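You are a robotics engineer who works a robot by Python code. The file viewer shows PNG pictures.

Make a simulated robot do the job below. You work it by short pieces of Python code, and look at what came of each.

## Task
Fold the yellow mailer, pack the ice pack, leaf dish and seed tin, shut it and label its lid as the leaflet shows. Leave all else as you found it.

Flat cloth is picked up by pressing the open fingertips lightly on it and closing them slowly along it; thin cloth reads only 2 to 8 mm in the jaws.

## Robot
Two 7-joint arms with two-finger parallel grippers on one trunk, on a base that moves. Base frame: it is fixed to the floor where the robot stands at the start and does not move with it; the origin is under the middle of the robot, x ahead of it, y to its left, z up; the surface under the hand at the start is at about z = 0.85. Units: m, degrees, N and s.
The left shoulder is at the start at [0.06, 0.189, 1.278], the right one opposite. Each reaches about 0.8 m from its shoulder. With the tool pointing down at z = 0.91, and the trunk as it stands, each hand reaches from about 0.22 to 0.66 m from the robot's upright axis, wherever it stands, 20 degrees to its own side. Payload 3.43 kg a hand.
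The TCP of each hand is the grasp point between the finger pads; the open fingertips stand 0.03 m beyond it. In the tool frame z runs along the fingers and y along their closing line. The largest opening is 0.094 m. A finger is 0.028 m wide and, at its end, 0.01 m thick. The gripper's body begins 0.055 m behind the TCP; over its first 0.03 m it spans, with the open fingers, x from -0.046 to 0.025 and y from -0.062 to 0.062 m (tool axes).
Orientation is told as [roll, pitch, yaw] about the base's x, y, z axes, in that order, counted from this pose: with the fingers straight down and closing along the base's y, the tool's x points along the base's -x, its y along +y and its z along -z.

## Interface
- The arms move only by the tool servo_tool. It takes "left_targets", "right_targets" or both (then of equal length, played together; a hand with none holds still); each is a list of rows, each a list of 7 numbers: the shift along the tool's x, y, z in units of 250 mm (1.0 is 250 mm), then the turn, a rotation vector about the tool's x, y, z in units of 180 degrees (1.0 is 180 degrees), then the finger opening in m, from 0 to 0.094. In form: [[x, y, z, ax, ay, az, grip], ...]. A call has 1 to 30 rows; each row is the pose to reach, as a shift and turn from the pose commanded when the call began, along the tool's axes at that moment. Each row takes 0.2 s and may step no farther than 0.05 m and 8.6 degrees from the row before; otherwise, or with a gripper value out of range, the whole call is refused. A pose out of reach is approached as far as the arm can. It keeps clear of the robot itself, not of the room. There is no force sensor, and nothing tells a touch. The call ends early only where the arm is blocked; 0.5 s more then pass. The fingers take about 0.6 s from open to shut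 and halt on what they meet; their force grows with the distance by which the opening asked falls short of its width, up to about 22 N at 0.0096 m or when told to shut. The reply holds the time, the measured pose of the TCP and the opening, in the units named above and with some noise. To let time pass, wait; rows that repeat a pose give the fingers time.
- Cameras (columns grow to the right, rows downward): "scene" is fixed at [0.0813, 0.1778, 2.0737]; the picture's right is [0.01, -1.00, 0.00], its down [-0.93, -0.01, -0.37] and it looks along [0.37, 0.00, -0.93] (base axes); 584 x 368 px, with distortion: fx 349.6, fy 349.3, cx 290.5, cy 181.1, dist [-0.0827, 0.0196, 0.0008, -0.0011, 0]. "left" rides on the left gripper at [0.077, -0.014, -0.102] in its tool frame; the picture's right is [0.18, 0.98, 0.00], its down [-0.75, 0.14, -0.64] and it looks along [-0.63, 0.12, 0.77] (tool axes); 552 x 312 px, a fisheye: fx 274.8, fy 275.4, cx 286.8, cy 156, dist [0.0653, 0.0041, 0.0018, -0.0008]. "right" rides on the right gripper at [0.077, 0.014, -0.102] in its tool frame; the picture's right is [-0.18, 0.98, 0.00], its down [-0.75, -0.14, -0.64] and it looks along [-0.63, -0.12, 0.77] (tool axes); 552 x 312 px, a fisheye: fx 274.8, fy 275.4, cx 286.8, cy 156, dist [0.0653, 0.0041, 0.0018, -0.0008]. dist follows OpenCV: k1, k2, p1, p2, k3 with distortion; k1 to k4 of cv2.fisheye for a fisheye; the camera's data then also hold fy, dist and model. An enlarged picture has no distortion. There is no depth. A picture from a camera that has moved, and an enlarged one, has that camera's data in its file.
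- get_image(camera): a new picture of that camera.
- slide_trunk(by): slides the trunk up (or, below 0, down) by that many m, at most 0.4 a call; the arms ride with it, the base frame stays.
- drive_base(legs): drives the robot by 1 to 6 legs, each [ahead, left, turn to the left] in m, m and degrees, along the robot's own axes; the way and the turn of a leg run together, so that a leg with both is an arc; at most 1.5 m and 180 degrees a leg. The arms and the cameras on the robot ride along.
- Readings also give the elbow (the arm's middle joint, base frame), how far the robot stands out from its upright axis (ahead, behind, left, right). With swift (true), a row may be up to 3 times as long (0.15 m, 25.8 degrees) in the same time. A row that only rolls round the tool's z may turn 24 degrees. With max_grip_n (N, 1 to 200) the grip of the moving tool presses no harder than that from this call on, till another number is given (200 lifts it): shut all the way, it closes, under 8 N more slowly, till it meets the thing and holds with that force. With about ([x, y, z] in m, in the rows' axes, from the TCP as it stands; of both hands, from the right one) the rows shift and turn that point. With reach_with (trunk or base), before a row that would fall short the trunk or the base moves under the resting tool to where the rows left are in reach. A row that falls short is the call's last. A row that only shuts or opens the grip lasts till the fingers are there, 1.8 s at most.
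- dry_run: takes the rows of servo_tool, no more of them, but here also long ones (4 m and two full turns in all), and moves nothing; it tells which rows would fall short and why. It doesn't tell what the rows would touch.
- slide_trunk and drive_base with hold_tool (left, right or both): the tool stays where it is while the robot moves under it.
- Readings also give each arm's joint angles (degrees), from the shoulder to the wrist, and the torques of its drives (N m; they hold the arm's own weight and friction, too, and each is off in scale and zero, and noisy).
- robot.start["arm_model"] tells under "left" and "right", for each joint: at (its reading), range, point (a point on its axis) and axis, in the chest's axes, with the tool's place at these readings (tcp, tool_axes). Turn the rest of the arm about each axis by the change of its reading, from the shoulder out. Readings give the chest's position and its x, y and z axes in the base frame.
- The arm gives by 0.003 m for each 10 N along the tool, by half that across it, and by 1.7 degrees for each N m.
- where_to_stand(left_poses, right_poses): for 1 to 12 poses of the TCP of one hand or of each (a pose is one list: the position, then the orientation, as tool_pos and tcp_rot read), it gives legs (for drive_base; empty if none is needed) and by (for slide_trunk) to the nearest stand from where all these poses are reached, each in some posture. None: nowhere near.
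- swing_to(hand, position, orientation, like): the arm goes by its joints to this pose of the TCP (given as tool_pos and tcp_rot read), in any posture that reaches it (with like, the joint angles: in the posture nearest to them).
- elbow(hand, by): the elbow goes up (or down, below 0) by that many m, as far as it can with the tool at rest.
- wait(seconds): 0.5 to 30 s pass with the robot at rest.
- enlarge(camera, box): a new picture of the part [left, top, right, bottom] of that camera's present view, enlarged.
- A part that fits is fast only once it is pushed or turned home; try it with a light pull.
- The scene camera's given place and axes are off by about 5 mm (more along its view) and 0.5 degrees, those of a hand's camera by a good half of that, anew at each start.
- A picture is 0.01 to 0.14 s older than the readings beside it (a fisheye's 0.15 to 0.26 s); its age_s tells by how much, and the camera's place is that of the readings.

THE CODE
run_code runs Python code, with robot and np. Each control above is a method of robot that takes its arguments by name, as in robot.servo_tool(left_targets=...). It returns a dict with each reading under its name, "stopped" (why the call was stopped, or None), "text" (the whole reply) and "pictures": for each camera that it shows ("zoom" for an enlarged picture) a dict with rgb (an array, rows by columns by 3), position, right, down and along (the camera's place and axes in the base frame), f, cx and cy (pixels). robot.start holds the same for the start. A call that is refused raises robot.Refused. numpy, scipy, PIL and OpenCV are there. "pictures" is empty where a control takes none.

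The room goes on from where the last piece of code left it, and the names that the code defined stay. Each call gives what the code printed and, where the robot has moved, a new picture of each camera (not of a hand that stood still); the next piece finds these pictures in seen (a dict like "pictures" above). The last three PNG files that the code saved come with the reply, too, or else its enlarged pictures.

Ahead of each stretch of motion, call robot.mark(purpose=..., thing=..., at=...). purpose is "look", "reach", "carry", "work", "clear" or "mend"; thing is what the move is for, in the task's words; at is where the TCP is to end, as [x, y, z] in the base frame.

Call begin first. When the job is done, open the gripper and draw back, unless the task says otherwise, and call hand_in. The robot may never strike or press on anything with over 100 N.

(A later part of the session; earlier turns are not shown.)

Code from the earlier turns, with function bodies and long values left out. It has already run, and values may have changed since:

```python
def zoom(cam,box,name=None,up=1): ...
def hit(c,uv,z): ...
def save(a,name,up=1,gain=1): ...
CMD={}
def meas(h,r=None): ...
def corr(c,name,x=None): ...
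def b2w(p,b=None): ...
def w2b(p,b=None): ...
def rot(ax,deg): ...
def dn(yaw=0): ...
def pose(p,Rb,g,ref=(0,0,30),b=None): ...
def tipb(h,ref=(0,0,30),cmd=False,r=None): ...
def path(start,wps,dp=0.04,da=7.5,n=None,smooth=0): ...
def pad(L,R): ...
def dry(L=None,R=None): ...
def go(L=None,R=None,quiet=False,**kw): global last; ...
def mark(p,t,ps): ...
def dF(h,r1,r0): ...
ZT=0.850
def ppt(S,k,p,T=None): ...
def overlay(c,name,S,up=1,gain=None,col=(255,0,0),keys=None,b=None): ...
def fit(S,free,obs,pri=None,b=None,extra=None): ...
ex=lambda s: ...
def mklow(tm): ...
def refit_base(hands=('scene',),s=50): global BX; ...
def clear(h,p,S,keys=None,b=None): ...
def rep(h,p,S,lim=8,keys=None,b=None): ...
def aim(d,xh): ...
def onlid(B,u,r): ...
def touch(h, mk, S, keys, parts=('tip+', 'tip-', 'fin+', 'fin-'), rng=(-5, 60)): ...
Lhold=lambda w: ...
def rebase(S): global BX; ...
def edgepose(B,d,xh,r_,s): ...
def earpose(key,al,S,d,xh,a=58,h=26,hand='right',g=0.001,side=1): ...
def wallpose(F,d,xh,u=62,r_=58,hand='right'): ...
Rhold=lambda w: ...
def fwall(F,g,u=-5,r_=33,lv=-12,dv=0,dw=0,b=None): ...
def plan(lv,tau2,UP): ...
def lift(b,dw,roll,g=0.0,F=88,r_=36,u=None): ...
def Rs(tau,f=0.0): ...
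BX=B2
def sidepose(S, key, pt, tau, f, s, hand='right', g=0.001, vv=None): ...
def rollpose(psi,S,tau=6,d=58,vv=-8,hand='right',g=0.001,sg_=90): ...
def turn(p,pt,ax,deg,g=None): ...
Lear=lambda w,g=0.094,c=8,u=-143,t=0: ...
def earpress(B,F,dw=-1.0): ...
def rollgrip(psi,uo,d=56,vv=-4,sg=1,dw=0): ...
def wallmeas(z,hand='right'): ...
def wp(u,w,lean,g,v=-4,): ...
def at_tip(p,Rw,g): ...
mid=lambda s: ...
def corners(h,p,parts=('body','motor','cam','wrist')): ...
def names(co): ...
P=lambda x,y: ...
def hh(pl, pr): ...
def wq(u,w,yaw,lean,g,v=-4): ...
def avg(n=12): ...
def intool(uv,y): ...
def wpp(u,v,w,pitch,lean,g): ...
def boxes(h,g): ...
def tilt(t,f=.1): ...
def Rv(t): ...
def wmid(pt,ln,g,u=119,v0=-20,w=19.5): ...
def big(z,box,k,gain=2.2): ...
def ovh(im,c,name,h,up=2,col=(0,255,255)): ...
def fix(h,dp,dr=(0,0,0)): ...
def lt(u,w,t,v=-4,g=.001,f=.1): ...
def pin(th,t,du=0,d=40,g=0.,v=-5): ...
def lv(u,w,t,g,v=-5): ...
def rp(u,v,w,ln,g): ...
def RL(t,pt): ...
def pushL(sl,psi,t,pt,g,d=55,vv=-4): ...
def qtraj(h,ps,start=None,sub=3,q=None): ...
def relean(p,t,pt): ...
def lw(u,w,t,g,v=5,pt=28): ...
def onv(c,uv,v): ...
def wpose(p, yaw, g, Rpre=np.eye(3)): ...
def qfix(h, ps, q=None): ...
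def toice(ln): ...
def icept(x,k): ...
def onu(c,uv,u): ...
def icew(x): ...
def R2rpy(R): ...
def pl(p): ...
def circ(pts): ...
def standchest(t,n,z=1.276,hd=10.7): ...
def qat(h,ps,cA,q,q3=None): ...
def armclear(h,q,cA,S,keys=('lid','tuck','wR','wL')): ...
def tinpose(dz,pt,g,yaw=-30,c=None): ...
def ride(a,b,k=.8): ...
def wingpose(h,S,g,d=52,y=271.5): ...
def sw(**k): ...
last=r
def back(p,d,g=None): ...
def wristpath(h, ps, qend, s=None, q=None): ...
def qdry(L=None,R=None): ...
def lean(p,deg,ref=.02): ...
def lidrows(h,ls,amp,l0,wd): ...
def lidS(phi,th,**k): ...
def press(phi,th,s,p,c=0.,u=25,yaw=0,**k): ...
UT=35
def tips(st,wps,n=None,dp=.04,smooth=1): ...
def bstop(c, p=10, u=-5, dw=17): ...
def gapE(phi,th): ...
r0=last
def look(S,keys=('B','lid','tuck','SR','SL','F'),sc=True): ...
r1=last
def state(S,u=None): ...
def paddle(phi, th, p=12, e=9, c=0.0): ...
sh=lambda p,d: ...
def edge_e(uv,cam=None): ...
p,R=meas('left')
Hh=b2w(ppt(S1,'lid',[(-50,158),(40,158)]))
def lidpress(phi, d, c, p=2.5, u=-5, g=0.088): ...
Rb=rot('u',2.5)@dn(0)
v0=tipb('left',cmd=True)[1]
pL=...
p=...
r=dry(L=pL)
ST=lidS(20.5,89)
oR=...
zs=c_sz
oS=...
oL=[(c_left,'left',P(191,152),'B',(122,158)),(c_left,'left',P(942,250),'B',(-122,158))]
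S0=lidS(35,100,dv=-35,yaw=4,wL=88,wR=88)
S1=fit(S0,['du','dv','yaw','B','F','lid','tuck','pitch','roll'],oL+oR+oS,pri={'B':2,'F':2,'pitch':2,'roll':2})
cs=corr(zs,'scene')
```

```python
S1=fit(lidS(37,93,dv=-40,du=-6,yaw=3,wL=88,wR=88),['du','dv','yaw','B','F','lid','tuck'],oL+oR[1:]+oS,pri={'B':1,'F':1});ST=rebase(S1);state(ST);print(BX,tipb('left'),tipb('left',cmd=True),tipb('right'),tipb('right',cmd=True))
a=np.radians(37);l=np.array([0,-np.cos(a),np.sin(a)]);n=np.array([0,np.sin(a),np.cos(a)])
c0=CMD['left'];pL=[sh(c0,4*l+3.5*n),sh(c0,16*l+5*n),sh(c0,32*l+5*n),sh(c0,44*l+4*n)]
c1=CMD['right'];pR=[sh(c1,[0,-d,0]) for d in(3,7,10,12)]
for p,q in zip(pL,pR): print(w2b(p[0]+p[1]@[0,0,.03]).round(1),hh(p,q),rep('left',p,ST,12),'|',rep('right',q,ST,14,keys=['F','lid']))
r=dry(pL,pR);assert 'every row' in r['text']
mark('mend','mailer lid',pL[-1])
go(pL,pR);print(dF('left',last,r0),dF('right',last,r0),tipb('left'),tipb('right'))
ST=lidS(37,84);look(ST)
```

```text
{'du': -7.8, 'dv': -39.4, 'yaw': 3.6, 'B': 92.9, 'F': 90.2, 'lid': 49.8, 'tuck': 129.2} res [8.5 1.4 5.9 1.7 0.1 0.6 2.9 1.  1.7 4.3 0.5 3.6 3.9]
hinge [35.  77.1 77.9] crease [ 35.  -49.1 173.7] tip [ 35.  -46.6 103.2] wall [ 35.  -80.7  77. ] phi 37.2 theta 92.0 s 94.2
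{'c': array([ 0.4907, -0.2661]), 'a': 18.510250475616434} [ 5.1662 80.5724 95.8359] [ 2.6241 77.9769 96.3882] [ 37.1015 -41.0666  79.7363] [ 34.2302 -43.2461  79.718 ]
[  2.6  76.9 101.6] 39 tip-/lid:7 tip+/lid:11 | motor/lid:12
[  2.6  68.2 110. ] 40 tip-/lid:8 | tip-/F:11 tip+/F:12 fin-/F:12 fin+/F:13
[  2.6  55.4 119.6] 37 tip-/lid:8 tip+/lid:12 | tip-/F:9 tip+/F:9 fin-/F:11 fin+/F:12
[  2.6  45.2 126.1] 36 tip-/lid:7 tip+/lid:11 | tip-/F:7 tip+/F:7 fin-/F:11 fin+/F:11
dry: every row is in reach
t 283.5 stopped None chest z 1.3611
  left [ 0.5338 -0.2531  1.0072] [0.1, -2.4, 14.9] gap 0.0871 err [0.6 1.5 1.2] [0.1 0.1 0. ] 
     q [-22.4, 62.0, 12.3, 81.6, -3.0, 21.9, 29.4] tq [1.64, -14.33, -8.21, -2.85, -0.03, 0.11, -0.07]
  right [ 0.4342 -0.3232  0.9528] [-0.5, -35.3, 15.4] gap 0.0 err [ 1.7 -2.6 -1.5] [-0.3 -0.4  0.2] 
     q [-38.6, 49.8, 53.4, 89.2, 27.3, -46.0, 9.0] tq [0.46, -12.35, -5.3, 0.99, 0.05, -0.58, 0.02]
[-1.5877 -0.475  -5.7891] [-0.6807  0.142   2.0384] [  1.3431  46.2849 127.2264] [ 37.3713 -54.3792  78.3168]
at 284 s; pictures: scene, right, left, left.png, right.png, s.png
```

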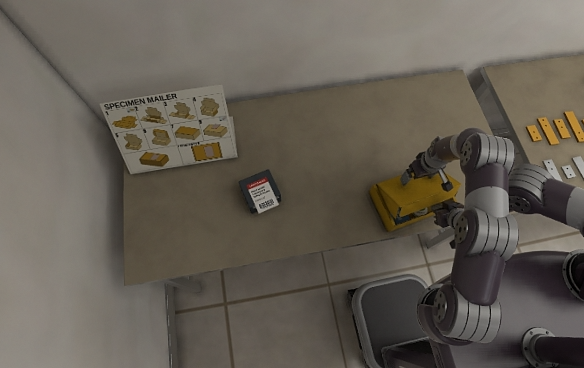

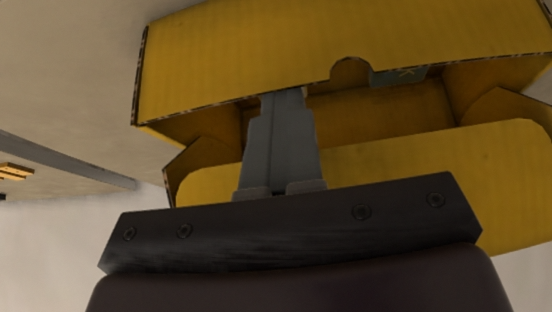

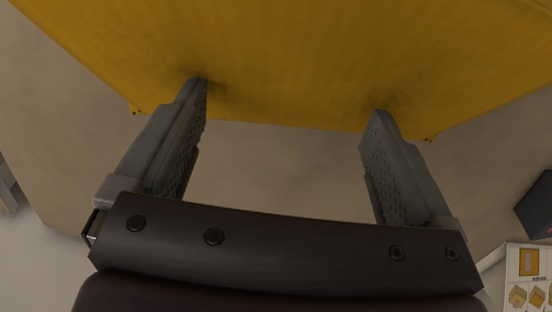

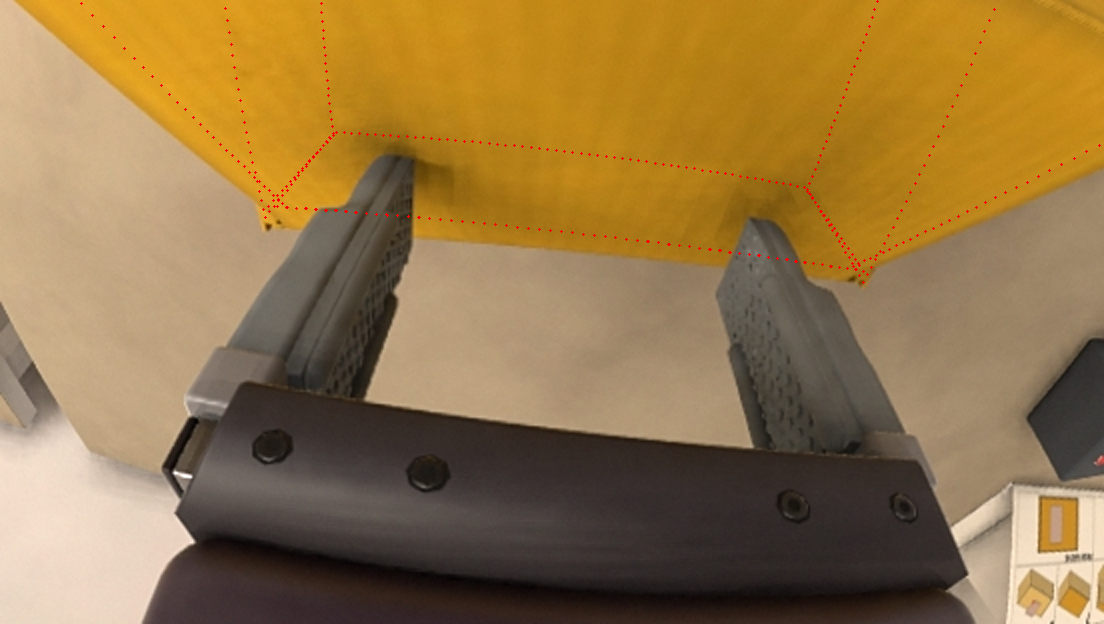

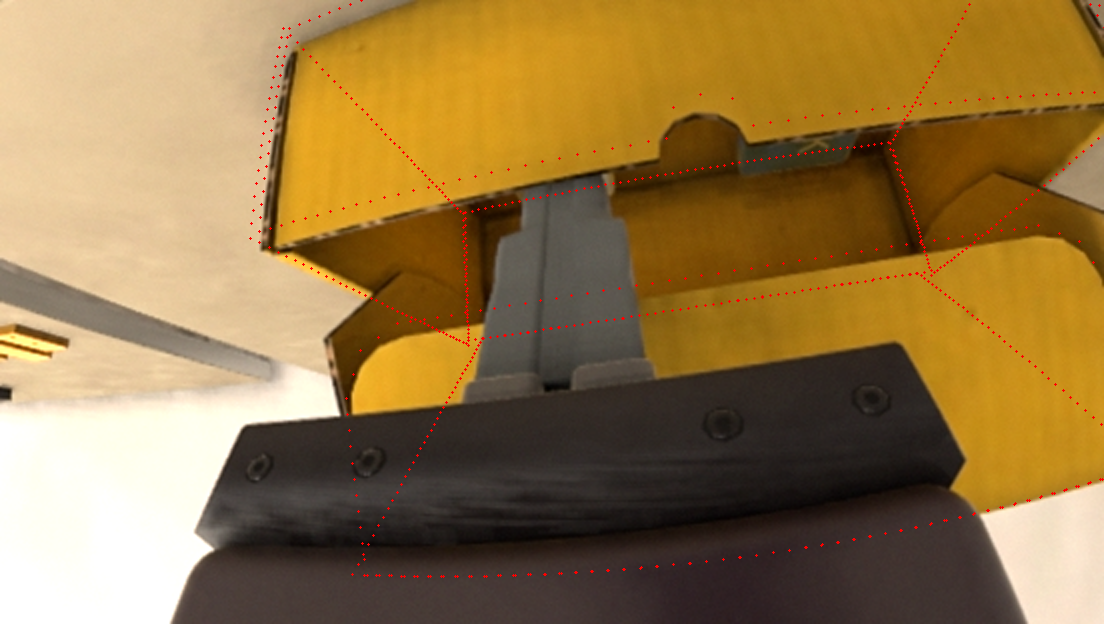

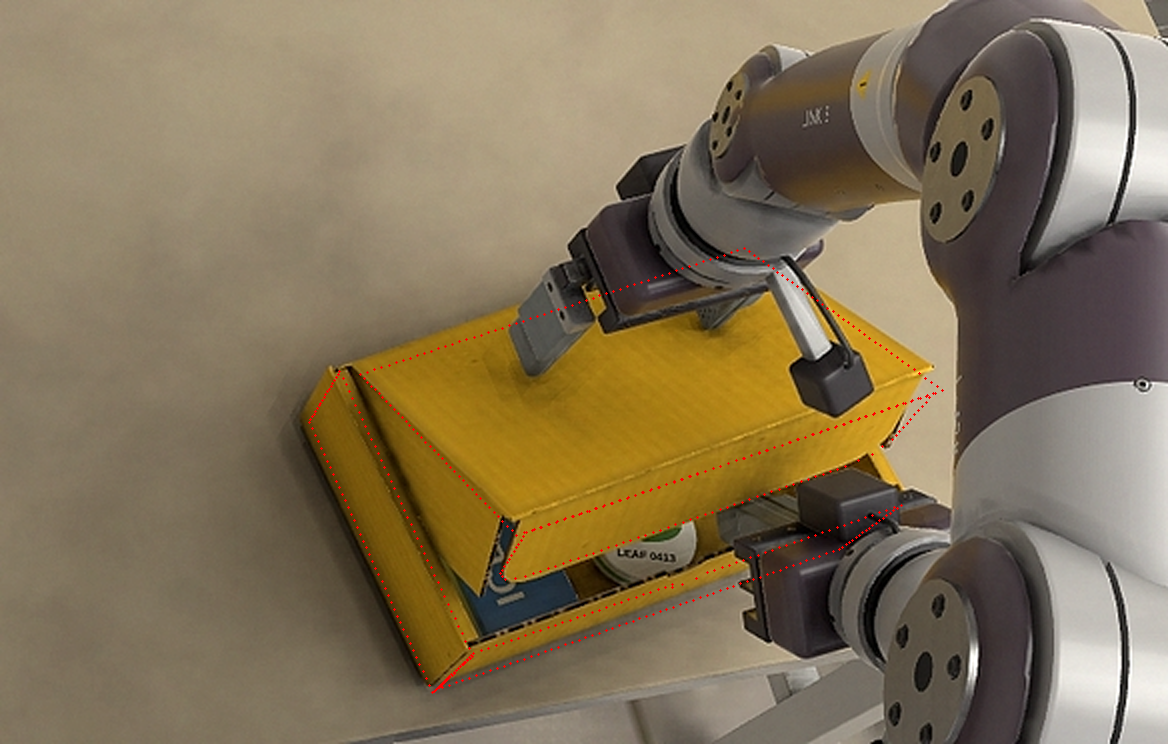

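```python
oR=[(c_right,'right',P(275,247),'F',(122,-157)),(c_right,'right',P(298,52),'F',(122,-81)),(c_right,'right',P(702,115),'F',(0,-146.5)),(c_right,'right',P(392,336),'tuck',(90,387)),(c_right,'right',P(1048,237),'tuck',(-90,387)),(c_right,'right',P(327,341),'wR',(181.5,286)),(c_right,'right',P(1003,173),'wL',(-181.5,227)),(c_right,'right',P(398,272),'wR',(181.5,227))]
zs=c_sz;oS=[(zs,'scene',P(428,685),'base',(-125,-82,0)),(zs,'scene',P(299,414),'base',(-125,82,0)),(zs,'scene',P(329,367),'SL',(-202,82)),(zs,'scene',P(468,647),'SL',(-202,-82)),(zs,'scene',P(513,518),'lid',(-109,316.4)),(zs,'scene',P(930,367),'lid',(114,316.4)),(zs,'scene',P(480,596),'wL',(-181.5,286)),(zs,'scene',P(521,581),'tuck',(-90,387))]
oL=[(c_left,'left',P(268,227),'B',(122,158)),(c_left,'left',P(862,281),'B',(-122,158))]
S1=fit(lidS(39,80,dv=6),['du','dv','yaw','B','F','lid','tuck'],oL+oR+oS,pri={'B':1,'F':1});state(S1)
S2=fit(S1,['du','dv','dw','yaw','lid','tuck'],oR,pri={'dw':3});state(S2)
print(edge_e(P(478,325)),edge_e(P(645,299)),rep('right',(*meas('right'),0),S1,14),'|',rep('left',(*meas('left'),0.088),S1,10))
print('wing depth',ppt(S1,'wR',[(181.5,227)]).round(1))
```

```text
{'du': -2.3, 'dv': 7.1, 'yaw': 0.8, 'B': 92.4, 'F': 90.4, 'lid': 49.6, 'tuck': 113.2} res [4.  0.6 1.9 3.7 1.  1.9 0.2 1.4 1.2 1.3 1.  1.2 2.2 0.5 3.  1.1 0.4 4.4]
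hinge [32.7 85.4 77.9] crease [ 34.5 -39.3 175.5] tip [ 34.8 -57.5 107.3] wall [ 35.  -72.9  77. ] phi 38.0 theta 75.1 s 97.8
{'du': -2.3, 'dv': 6.4, 'dw': 2.1, 'yaw': 1.1, 'lid': 50.3, 'tuck': 113.0} res [0.8 1.6 1.1 1.4 0.5 1.7 0.6 0.2]
hinge [32.8 85.  80.1] crease [ 35.3 -40.9 176.2] tip [ 35.6 -58.4 107.8] wall [ 35.9 -73.3  79.1] phi 37.4 theta 75.6 s 98.2
(array([-14.5, -27.9,   4.7]), np.float64(25.3), array([ 64.9, -58.8, 107.6])) (array([-14.5,  15.8,   5.4]), np.float64(24.6), array([ 21.2, -55.8, 106.6])) fin+/tuck:-2 fin-/tuck:-1 tip-/F:0 tip+/F:1 tip-/tuck:3 tip+/tuck:3 fin+/F:10 fin-/F:10 | tip-/lid:2 tip+/lid:7
wing depth [[115.   -9.6  66.9]]
at 284 s; pictures: none, as the robot has not moved
```

```python
ST=rebase(S1);state(ST)
p,R=meas('left');H=ppt(ST,'B',[(0,158)])[0];a=np.radians(38);l=np.array([0,-np.cos(a),np.sin(a)]);n=np.array([0,np.sin(a),np.cos(a)])
for y in(-49,49):
    K=w2b(p+R@np.array([10,y,26])/1000);print('finger',K.round(1),'d',round((K-H)@l,1),'c',round((K-H)@n-5,1))
print(tipb('right'),tipb('right',cmd=True),w2b(paddle(38,75.1,35,25,0)[0]+paddle(38,75.1,35,25,0)[1]@[0,0,.03]))
C0=3.0
pL=[lidpress(38,60,C0+2,p=-3,u=-2),lidpress(38,64,C0+2,p=-9,u=-8),lidpress(38,66,C0,p=-14,u=-12)]+[lidpress(38,66,C0-c,p=-14,u=-12) for c in(0,.5,1,2,3,3,3,2.5,2)]
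pR=[CMD['right']]*2+[paddle(38,77,30,25,0),paddle(38,79,24,25,0),paddle(38,81,18,25,0),paddle(38,81,16,19,0),paddle(38,81,15,12,0),paddle(38,80,14,5,-1)]+[press(38,80,74,14,c=-1.5,u=UT),press(38,79,68,14,c=-2,u=UT),press(38,78,62,14,c=-2,u=UT),press(38,78,58,14,c=-2,u=UT)]
for p,q in zip(pL,pR): print(w2b(p[0]+p[1]@[0,0,.03]).round(0),w2b(q[0]+q[1]@[0,0,.03]).round(0),hh(p,q),'|',rep('right',q,lidS(38,80),10,keys=['F','lid']))
r=dry(pL,pR);print(qfix('left',pL[:3]).round(0),qfix('right',pR).round(0)[[4,7,11]])
```

```text
hinge [35.  77.8 77.9] crease [ 35.  -46.9 175.5] tip [ 35.  -65.1 107.3] wall [ 35.  -80.5  77. ] phi 38.0 theta 75.1 s 97.8
finger [ 51.1  25.3 130.7] d 73.9 c 4.2
finger [-46.6  32.9 130.9] d 68.0 c 9.0
[ 37.6043 -62.0008  78.3168] [ 34.4508 -62.8214  79.718 ] [ 35.     -63.0855  78.1472]
[ -2.  46. 118.] [ 34. -63.  80.] 53 | tip-/F:0 tip+/F:1
[ -8.  43. 120.] [ 34. -63.  80.] 67 | tip-/F:0 tip+/F:1
[-12.  39. 119.] [ 35. -63.  78.] 70 | tip+/F:0 tip-/F:0
[-12.  39. 119.] [ 35. -64.  77.] 60 | tip+/F:0 tip-/F:0
[-12.  39. 118.] [ 35. -65.  77.] 45 | tip+/F:0 tip-/F:0 motor/lid:3
[-12.  39. 118.] [ 35. -67.  83.] 40 | tip+/F:1 tip-/F:1 motor/lid:7
[-12.  38. 117.] [ 35. -69.  90.] 36 | tip+/F:9 tip-/F:9
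[-12.  38. 116.] [ 35. -72.  98.] 31 | 
[-12.  38. 116.] [ 35. -71. 104.] 25 | 
[-12.  38. 116.] [ 35. -70. 111.] 22 | 
[-12.  38. 117.] [ 35. -70. 117.] 20 | 
[-12.  38. 117.] [ 35. -69. 121.] 19 | 
dry: every row is in reach
[[-20.  66.  12.  72.   3.  32.  26.]
 [-18.  69.  12.  67.   6.  41.  22.]
 [-17.  71.  12.  61.   8.  49.  20.]] [[-31.  44.  53.  83.  22. -18.   1.]
 [-30.  39.  53.  85.  26. -12.  -5.]
 [-30.  34.  53.  88.  32. -10. -10.]]
at 284 s; pictures: scene
```

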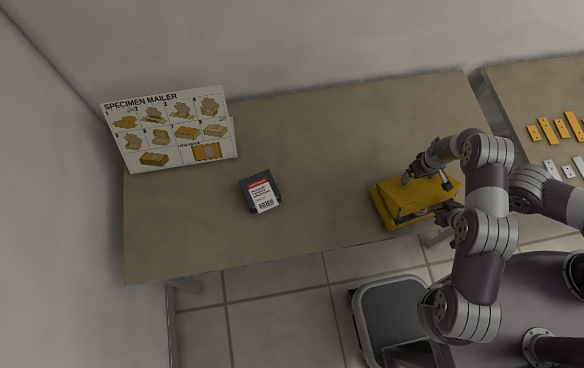

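```python
C0=3.5;DL,UL,PL_=74,-22,-15
pL=[lidpress(38,71,C0+3,p=-3,u=-6),lidpress(38,73,C0+2.5,p=-10,u=-16),lidpress(38,DL,C0+.5,p=PL_,u=UL),lidpress(38,DL,C0-.5,p=PL_,u=UL),lidpress(38,DL,C0-1,p=PL_,u=UL)]
pR=[CMD['right']]*2+[paddle(38,77.5,30,25,0),paddle(38,80,24,25,0),paddle(38,82,18,25,0)]
print(hh(pL[-1],press(38,78,58,14,c=-2,u=UT)))
r=dry(pL,pR);assert 'every row' in r['text']
mark('mend','tuck flap',pR[-1])
go(pL,pR);print(tipb('left'),tipb('right'))
ST=lidS(38,82);look(ST);print(edge_e(P(478,325)))
```

```text
18
dry: every row is in reach
t 285.0 stopped None chest z 1.361
  left [ 0.5296 -0.2283  1.0037] [0.0, 14.9, 19.2] gap 0.0872 err [1.6 0.3 1.8] [ 0.  -0.1 -0.2] 
     q [-16.0, 71.8, 6.1, 68.8, 8.3, 47.1, 18.2] tq [0.26, -15.64, -8.96, -3.09, 0.09, 0.52, -0.04]
  right [ 0.4407 -0.3224  0.955 ] [-0.4, -18.2, 19.7] gap 0.0 err [ 0.6 -2.5 -0.7] [-0.3 -0.3  0.2] 
     q [-30.8, 48.2, 45.3, 89.7, 20.2, -21.2, 1.9] tq [0.47, -14.68, -6.51, -0.11, -0.13, -0.75, 0.03]
[-21.7967  34.467  124.7087] [ 37.7    -63.5078  76.5015]
(array([-14.5, -29.3,   7.2]), np.float64(22.8), array([ 66.8, -56.7, 102.9]))
at 285 s; pictures: scene, right, left, left.png, right.png, s.png
```

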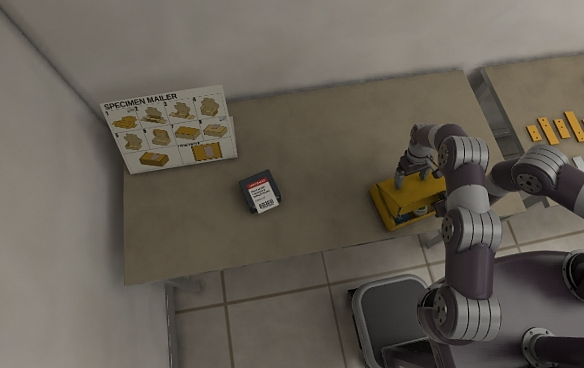

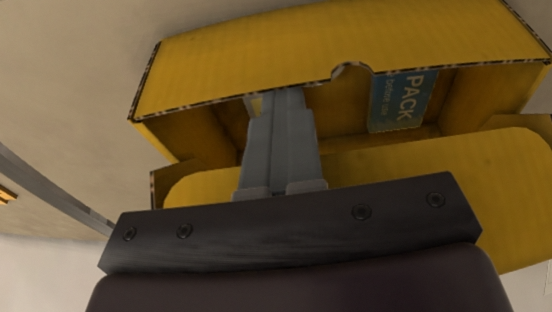

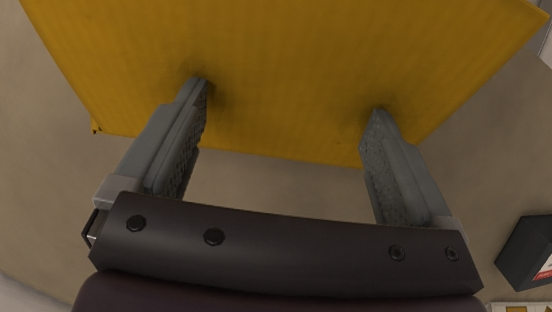

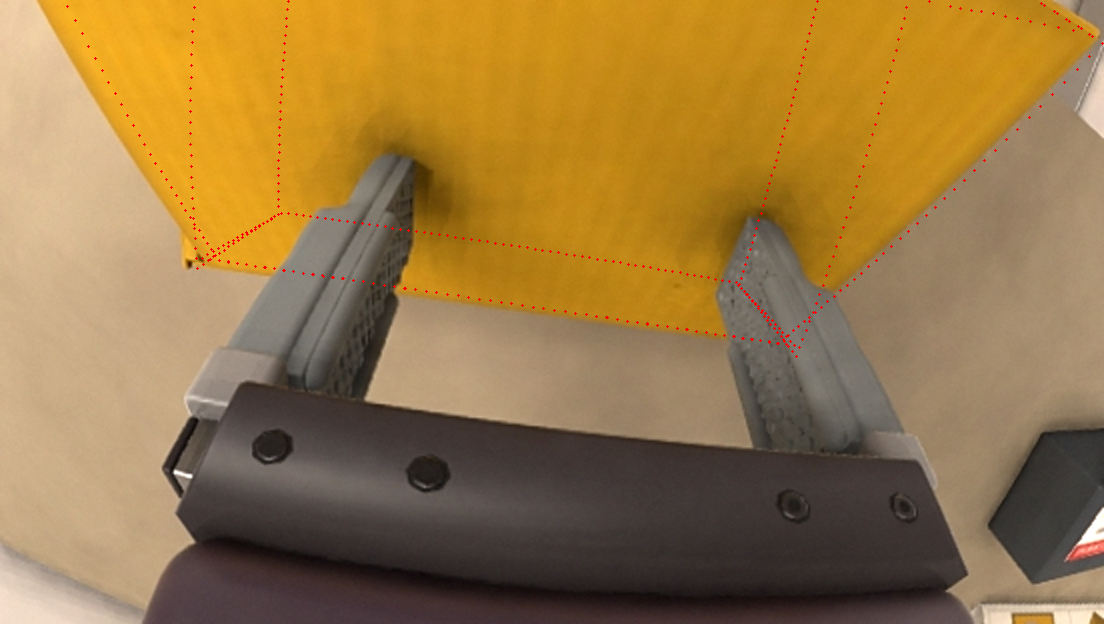

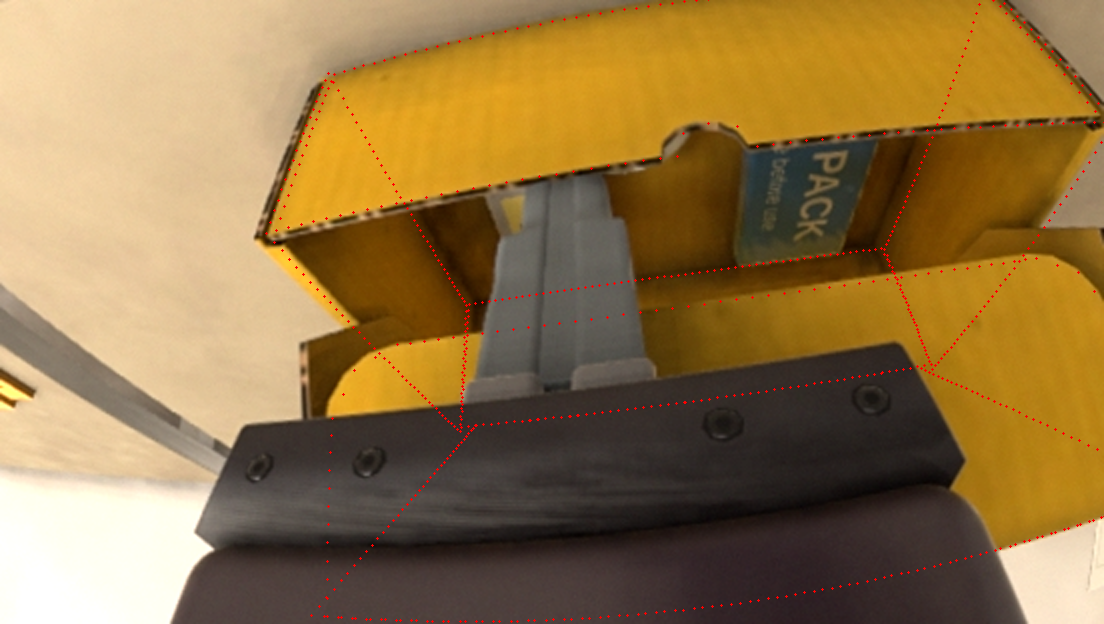

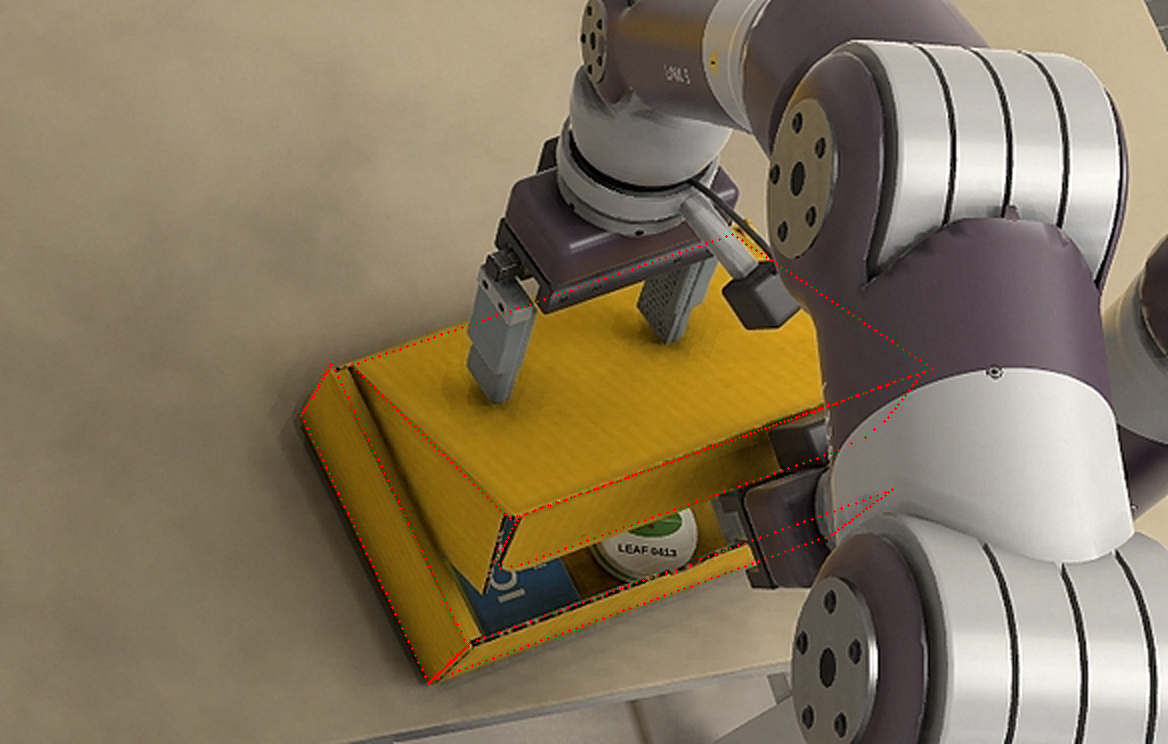

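```python
pL=[lidpress(38,DL,C0-c,p=PL_,u=UL) for c in(3,4.5,5,5)]
pR=[paddle(38,82,17,21,0),paddle(38,82,15.5,16,0),paddle(38,82,14,10,0),paddle(38,81.5,14,4,-1)]
r=dry(pL,pR);assert 'every row' in r['text']
mark('work','tuck flap',pR[-1])
go(pL,pR);print(tipb('left'),tipb('right'))
ST=lidS(37,81.5);look(ST)
```

```text
dry: every row is in reach
t 286.3 stopped None chest z 1.3611
  left [ 0.5279 -0.2282  1.0021] [-0.1, 14.9, 19.2] gap 0.0871 err [2.3 1.3 3.3] [-0.1 -0.1 -0.1] 
     q [-16.0, 71.9, 6.3, 68.9, 8.6, 46.7, 17.9] tq [0.16, -13.7, -6.68, -1.82, 0.17, 0.28, -0.1]
  right [ 0.4349 -0.3217  0.9776] [-0.4, -14.2, 19.6] gap 0.0 err [-0.8 -0.2  0.1] [-0.3 -0.3  0.2] 
     q [-30.2, 44.2, 43.2, 93.4, 21.5, -15.1, -0.1] tq [1.0, -14.93, -7.34, 0.22, 0.14, -0.73, -0.01]
[-22.402   32.896  123.1088] [ 35.1426 -70.7592  98.5173]
at 286 s; pictures: scene, right, left.png, right.png, s.png
```

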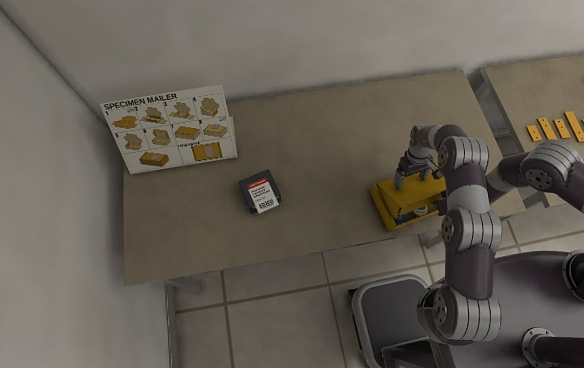

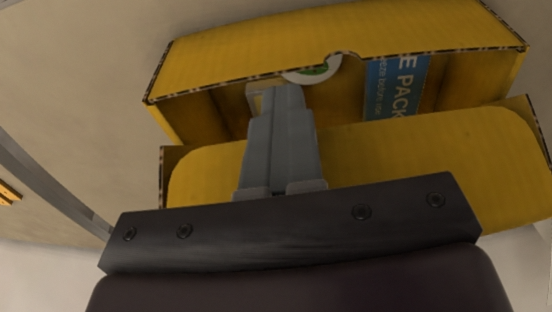

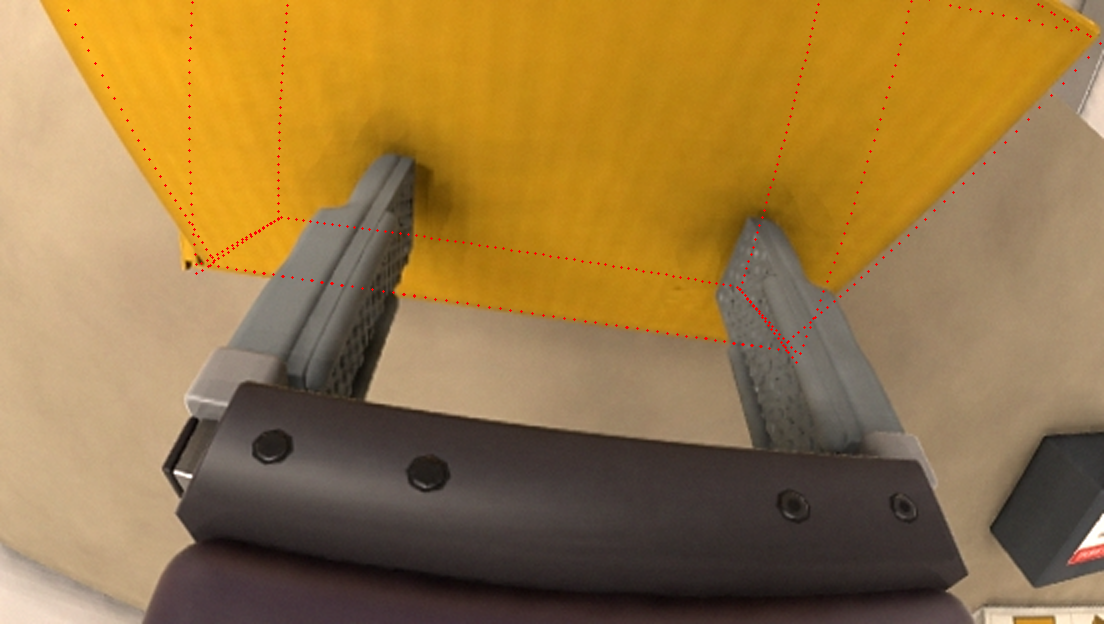

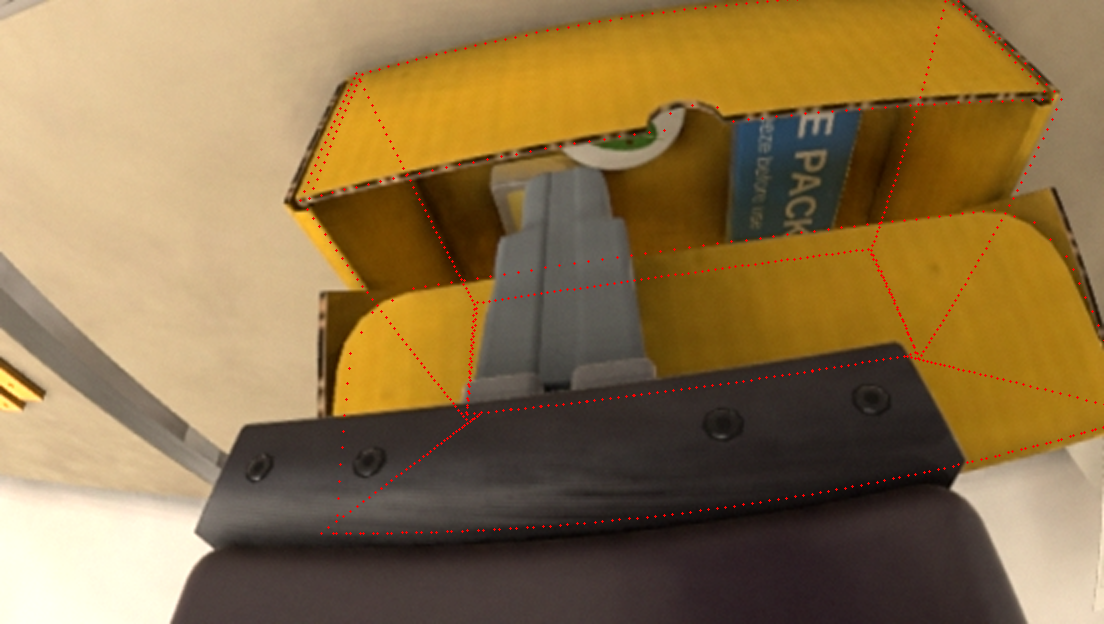

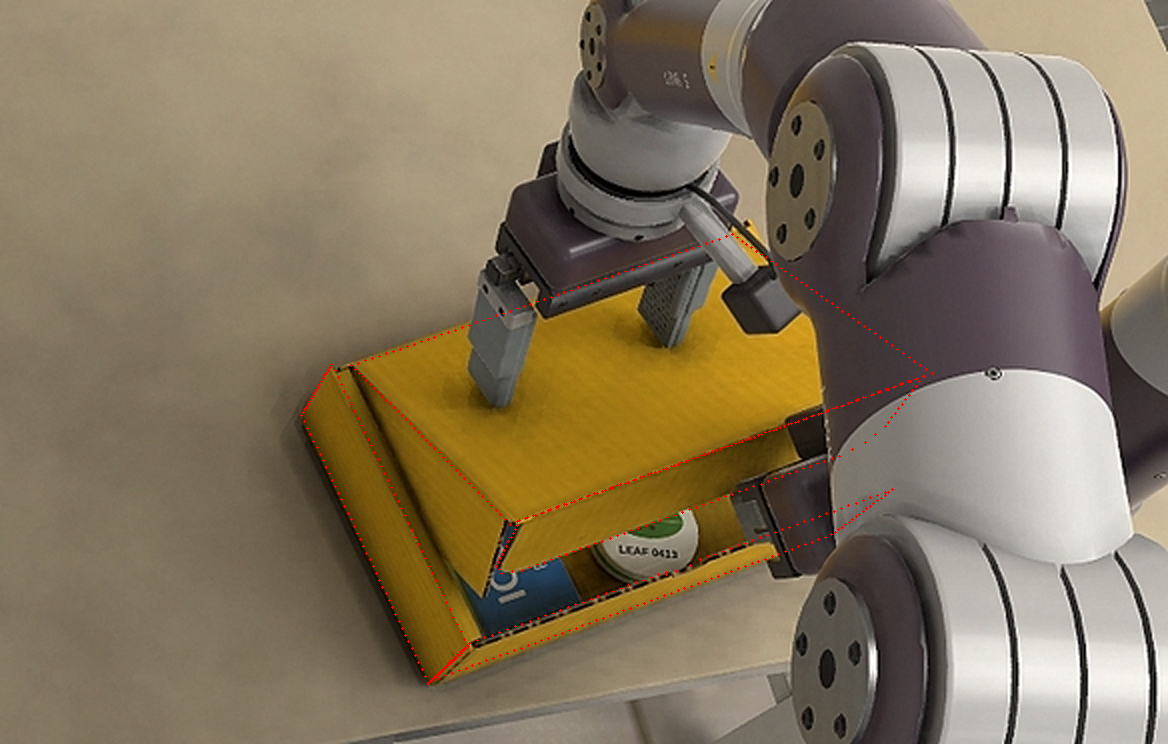

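```python
sq=[(35,81.5,74),(32,82,67),(29,83,61),(26,84,56),(23,85,52),(20,85.5,49)]
pL=[lidpress(f,DL,C0-5,p=PL_,u=UL) for f,t,s in sq];pR=[press(f,t,s,14+i,c=-1.5,u=UT) for i,(f,t,s) in enumerate(sq)]
for p,q,(f,t,s) in zip(pL,pR,sq): print(w2b(p[0]+p[1]@[0,0,.03]).round(0),w2b(q[0]+q[1]@[0,0,.03]).round(0),hh(p,q),'|',rep('right',q,lidS(f,t),10,keys=['F','lid']),ppt(lidS(f,t),'tuck',[(UT,387)])[0].round(0))
r=dry(pL,pR);assert 'every row' in r['text']
mark('work','mailer lid',pL[-1])
go(pL,pR);print(tipb('left'),tipb('right'))
ST=lidS(20,85.5);look(ST)
```

```text
[-22.  28. 117.] [ 35. -74.  97.] 29 |  [ 35. -62.  99.]
[-22.  26. 114.] [ 35. -77.  97.] 29 |  [ 35. -66.  92.]
[-22.  23. 110.] [ 35. -79.  96.] 29 |  [ 35. -69.  85.]
[-22.  21. 107.] [ 35. -81.  93.] 31 |  [ 35. -72.  77.]
[-22.  20. 104.] [ 35. -84.  89.] 33 |  [ 35. -74.  69.]
[-22.  18. 100.] [ 35. -86.  84.] 36 | tip+/F:8 tip-/F:8 [ 35. -77.  62.]
dry: every row is in reach
t 287.9 stopped None chest z 1.3611
  left [ 0.5153 -0.2342  0.9813] [-0.2, 14.8, 19.2] gap 0.0875 err [ 1.1 -0.7  2.2] [-0.1 -0.3 -0.1] 
     q [-16.6, 73.1, 7.8, 69.5, 9.3, 43.3, 17.7] tq [0.64, -14.47, -7.4, -1.91, -0.12, 0.66, -0.09]
  right [ 0.4187 -0.3302  0.9622] [-0.2, -19.3, 19.5] gap 0.0 err [ 0.3 -2.7 -0.3] [-0.1 -0.3  0.1] 
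     q [-32.9, 44.4, 49.2, 93.3, 18.4, -25.8, 6.1] tq [0.96, -13.81, -6.65, 0.68, 0.02, -0.61, 0.01]
[-20.8639  19.0702 102.2955] [ 37.6956 -86.3049  83.8861]
at 288 s; pictures: scene, right, left, left.png, right.png, s.png
```

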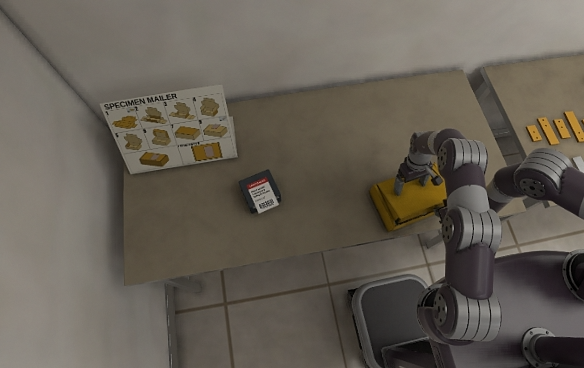

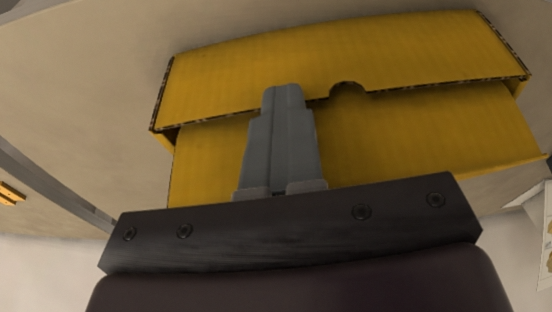

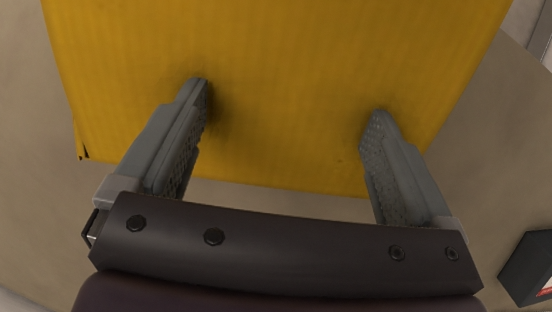

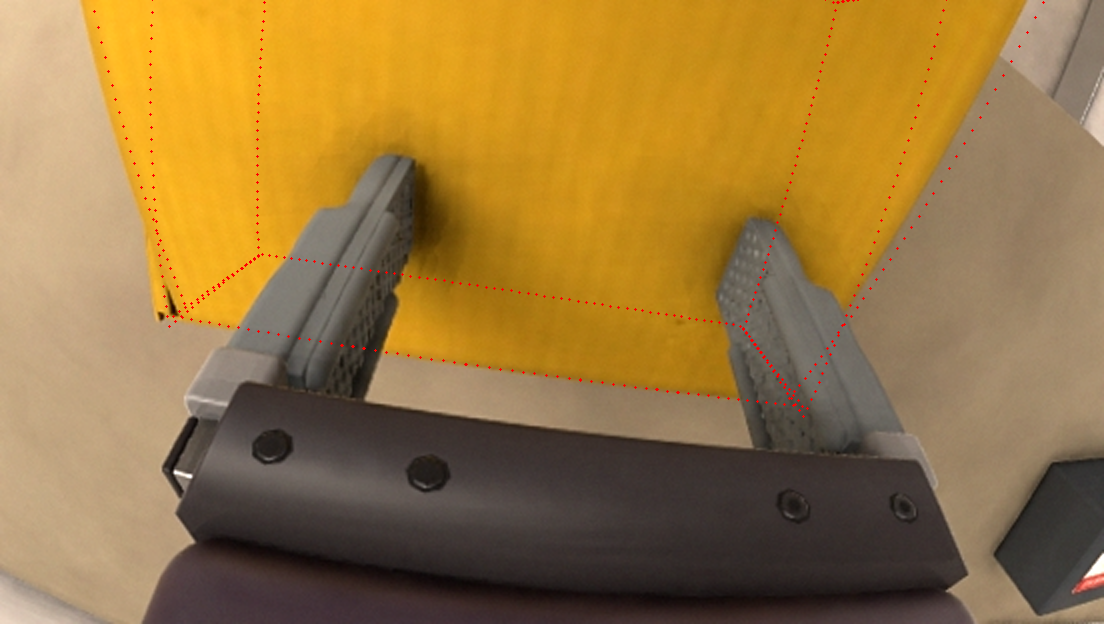

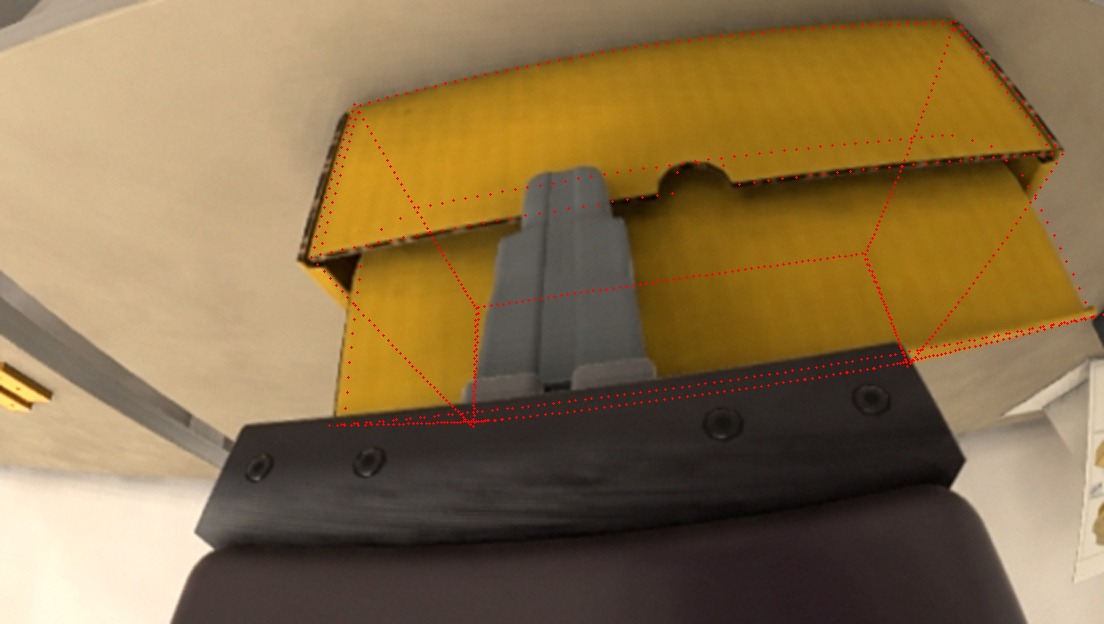

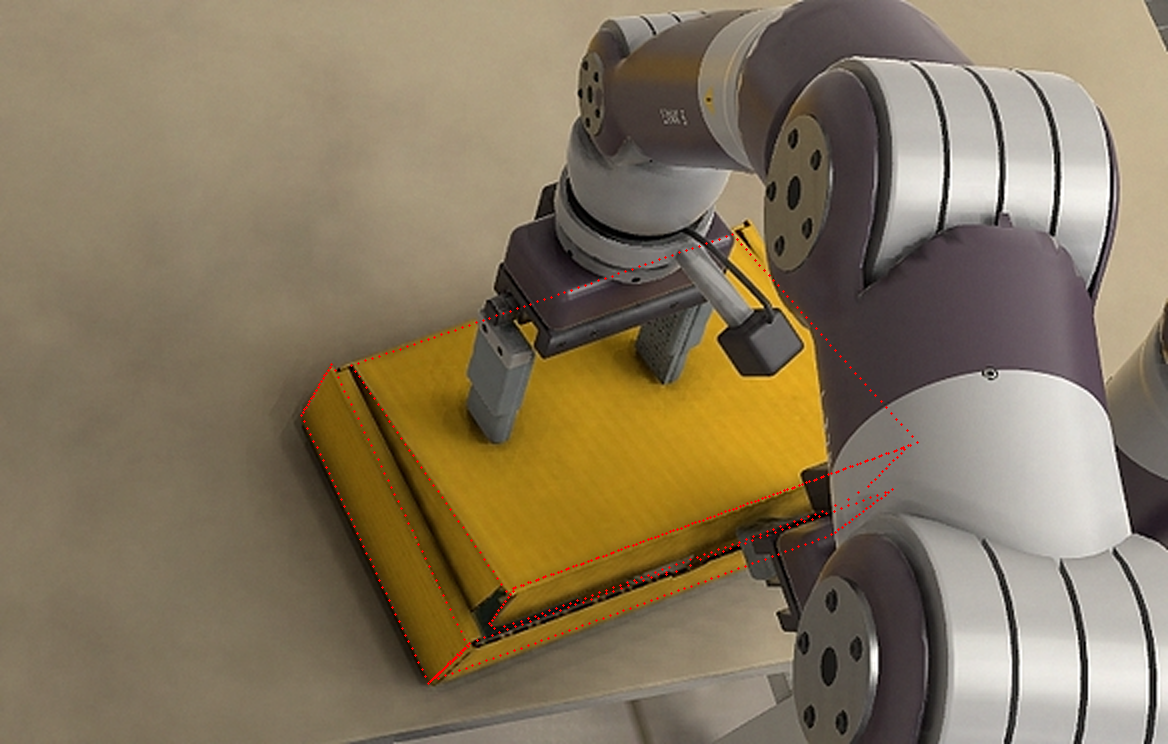

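```python
c1=CMD['right']
pR=path(c1,[sh(c1,[0,-14,3]),pose([70,-150,105],rot('u',32)@dn(0),0.)],dp=.02,smooth=1)
fs=[19,16,12.5,9,6,3,1,0]
pL=[lidpress(f,DL,C0-5,p=max(PL_,-f),u=UL) for f in fs]
for p in pL: print(w2b(p[0]+p[1]@[0,0,.03]).round(1),hh(p,pR[min(len(pR)-1,pL.index(p) if False else 0)]))
r=dry(pL,pR);assert 'every row' in r['text']
mark('work','mailer lid',pL[-1]);r1=last
go(pL,pR);print(tipb('left'),tipb('right'),dF('left',last,r1))
ST=lidS(0,90);look(ST)
```

```text
[-22.   17.6  98.9] 49
[-22.   16.3  95.2] 47
[-22.   15.2  91.3] 38
[-22.   14.5  87.5] 26
[-22.   14.1  84.1] 18
[-22.   13.9  80.8] 7
[-22.   13.8  78.6] 3
[-22.   13.8  77.4] 6
dry: right hand would fall short: row 5, 6, 7, 8 (row 5: the arm would meet the robot's body; short by 0.007 m and 1.0 degrees; the last pose is in reach with the trunk moved by 0.05 m; with reach_with the robot looks for a place from which the rows are in reach)
Traceback (most recent call last):
  File "code244", line 6, in <module>
    r=dry(pL,pR);assert 'every row' in r['text']
                        ^^^^^^^^^^^^^^^^^^^^^^^^
AssertionError
at 288 s; pictures: scene
```

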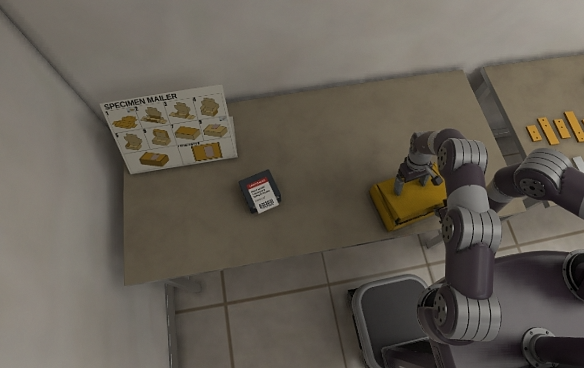

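```python
pR=path(c1,[sh(c1,[2,-14,3]),pose([175,-135,110],rot('u',25)@dn(0),0.)],dp=.028,smooth=1)
pR=[sh(c1,[0,-8,2])]+pR
a_,b_,n=pad(pL,pR)
for p,q in zip(a_,b_): print(w2b(q[0]+q[1]@[0,0,.03]).round(0),hh(p,q))
r=dry(pL,pR);assert 'every row' in r['text']
mark('work','mailer lid',pL[-1]);r1=last
go(pL,pR);print(tipb('left'),tipb('right'),dF('left',last,r1))
ST=lidS(0,90);look(ST)
```

```text
[ 35. -94.  86.] 41
[  51. -100.   89.] 47
[  74. -109.   93.] 57
[  99. -116.   97.] 67
[ 124. -122.  102.] 79
[ 150. -129.  106.] 96
[ 175. -135.  110.] 118
[ 175. -135.  110.] 117
dry: every row is in reach
t 290.4 stopped None chest z 1.3608
  left [ 0.504  -0.2391  0.9607] [0.1, 0.2, 19.5] gap 0.0875 err [ 1.2 -1.6  3.3] [0.  0.2 0.1] 
     q [-20.5, 66.2, 15.6, 80.8, 0.4, 17.6, 28.9] tq [1.21, -12.68, -6.87, -1.65, -0.08, -0.04, -0.03]
  right [ 0.4154 -0.4788  0.9874] [-0.5, -25.1, 19.9] gap 0.0 err [-0.3 -1.9  0.2] [-0.4 -0.2  0.3] 
     q [0.5, 35.4, 61.3, 105.3, -4.9, -47.2, -5.5] tq [0.58, -10.16, -4.49, 2.03, -0.04, -0.43, 0.02]
[-20.1218  14.3436  80.7002] [ 176.8668 -135.8494  110.234 ] [ 0.6393  2.714  -7.2538]
at 290 s; pictures: scene, right, left, left.png, right.png, s.png
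```

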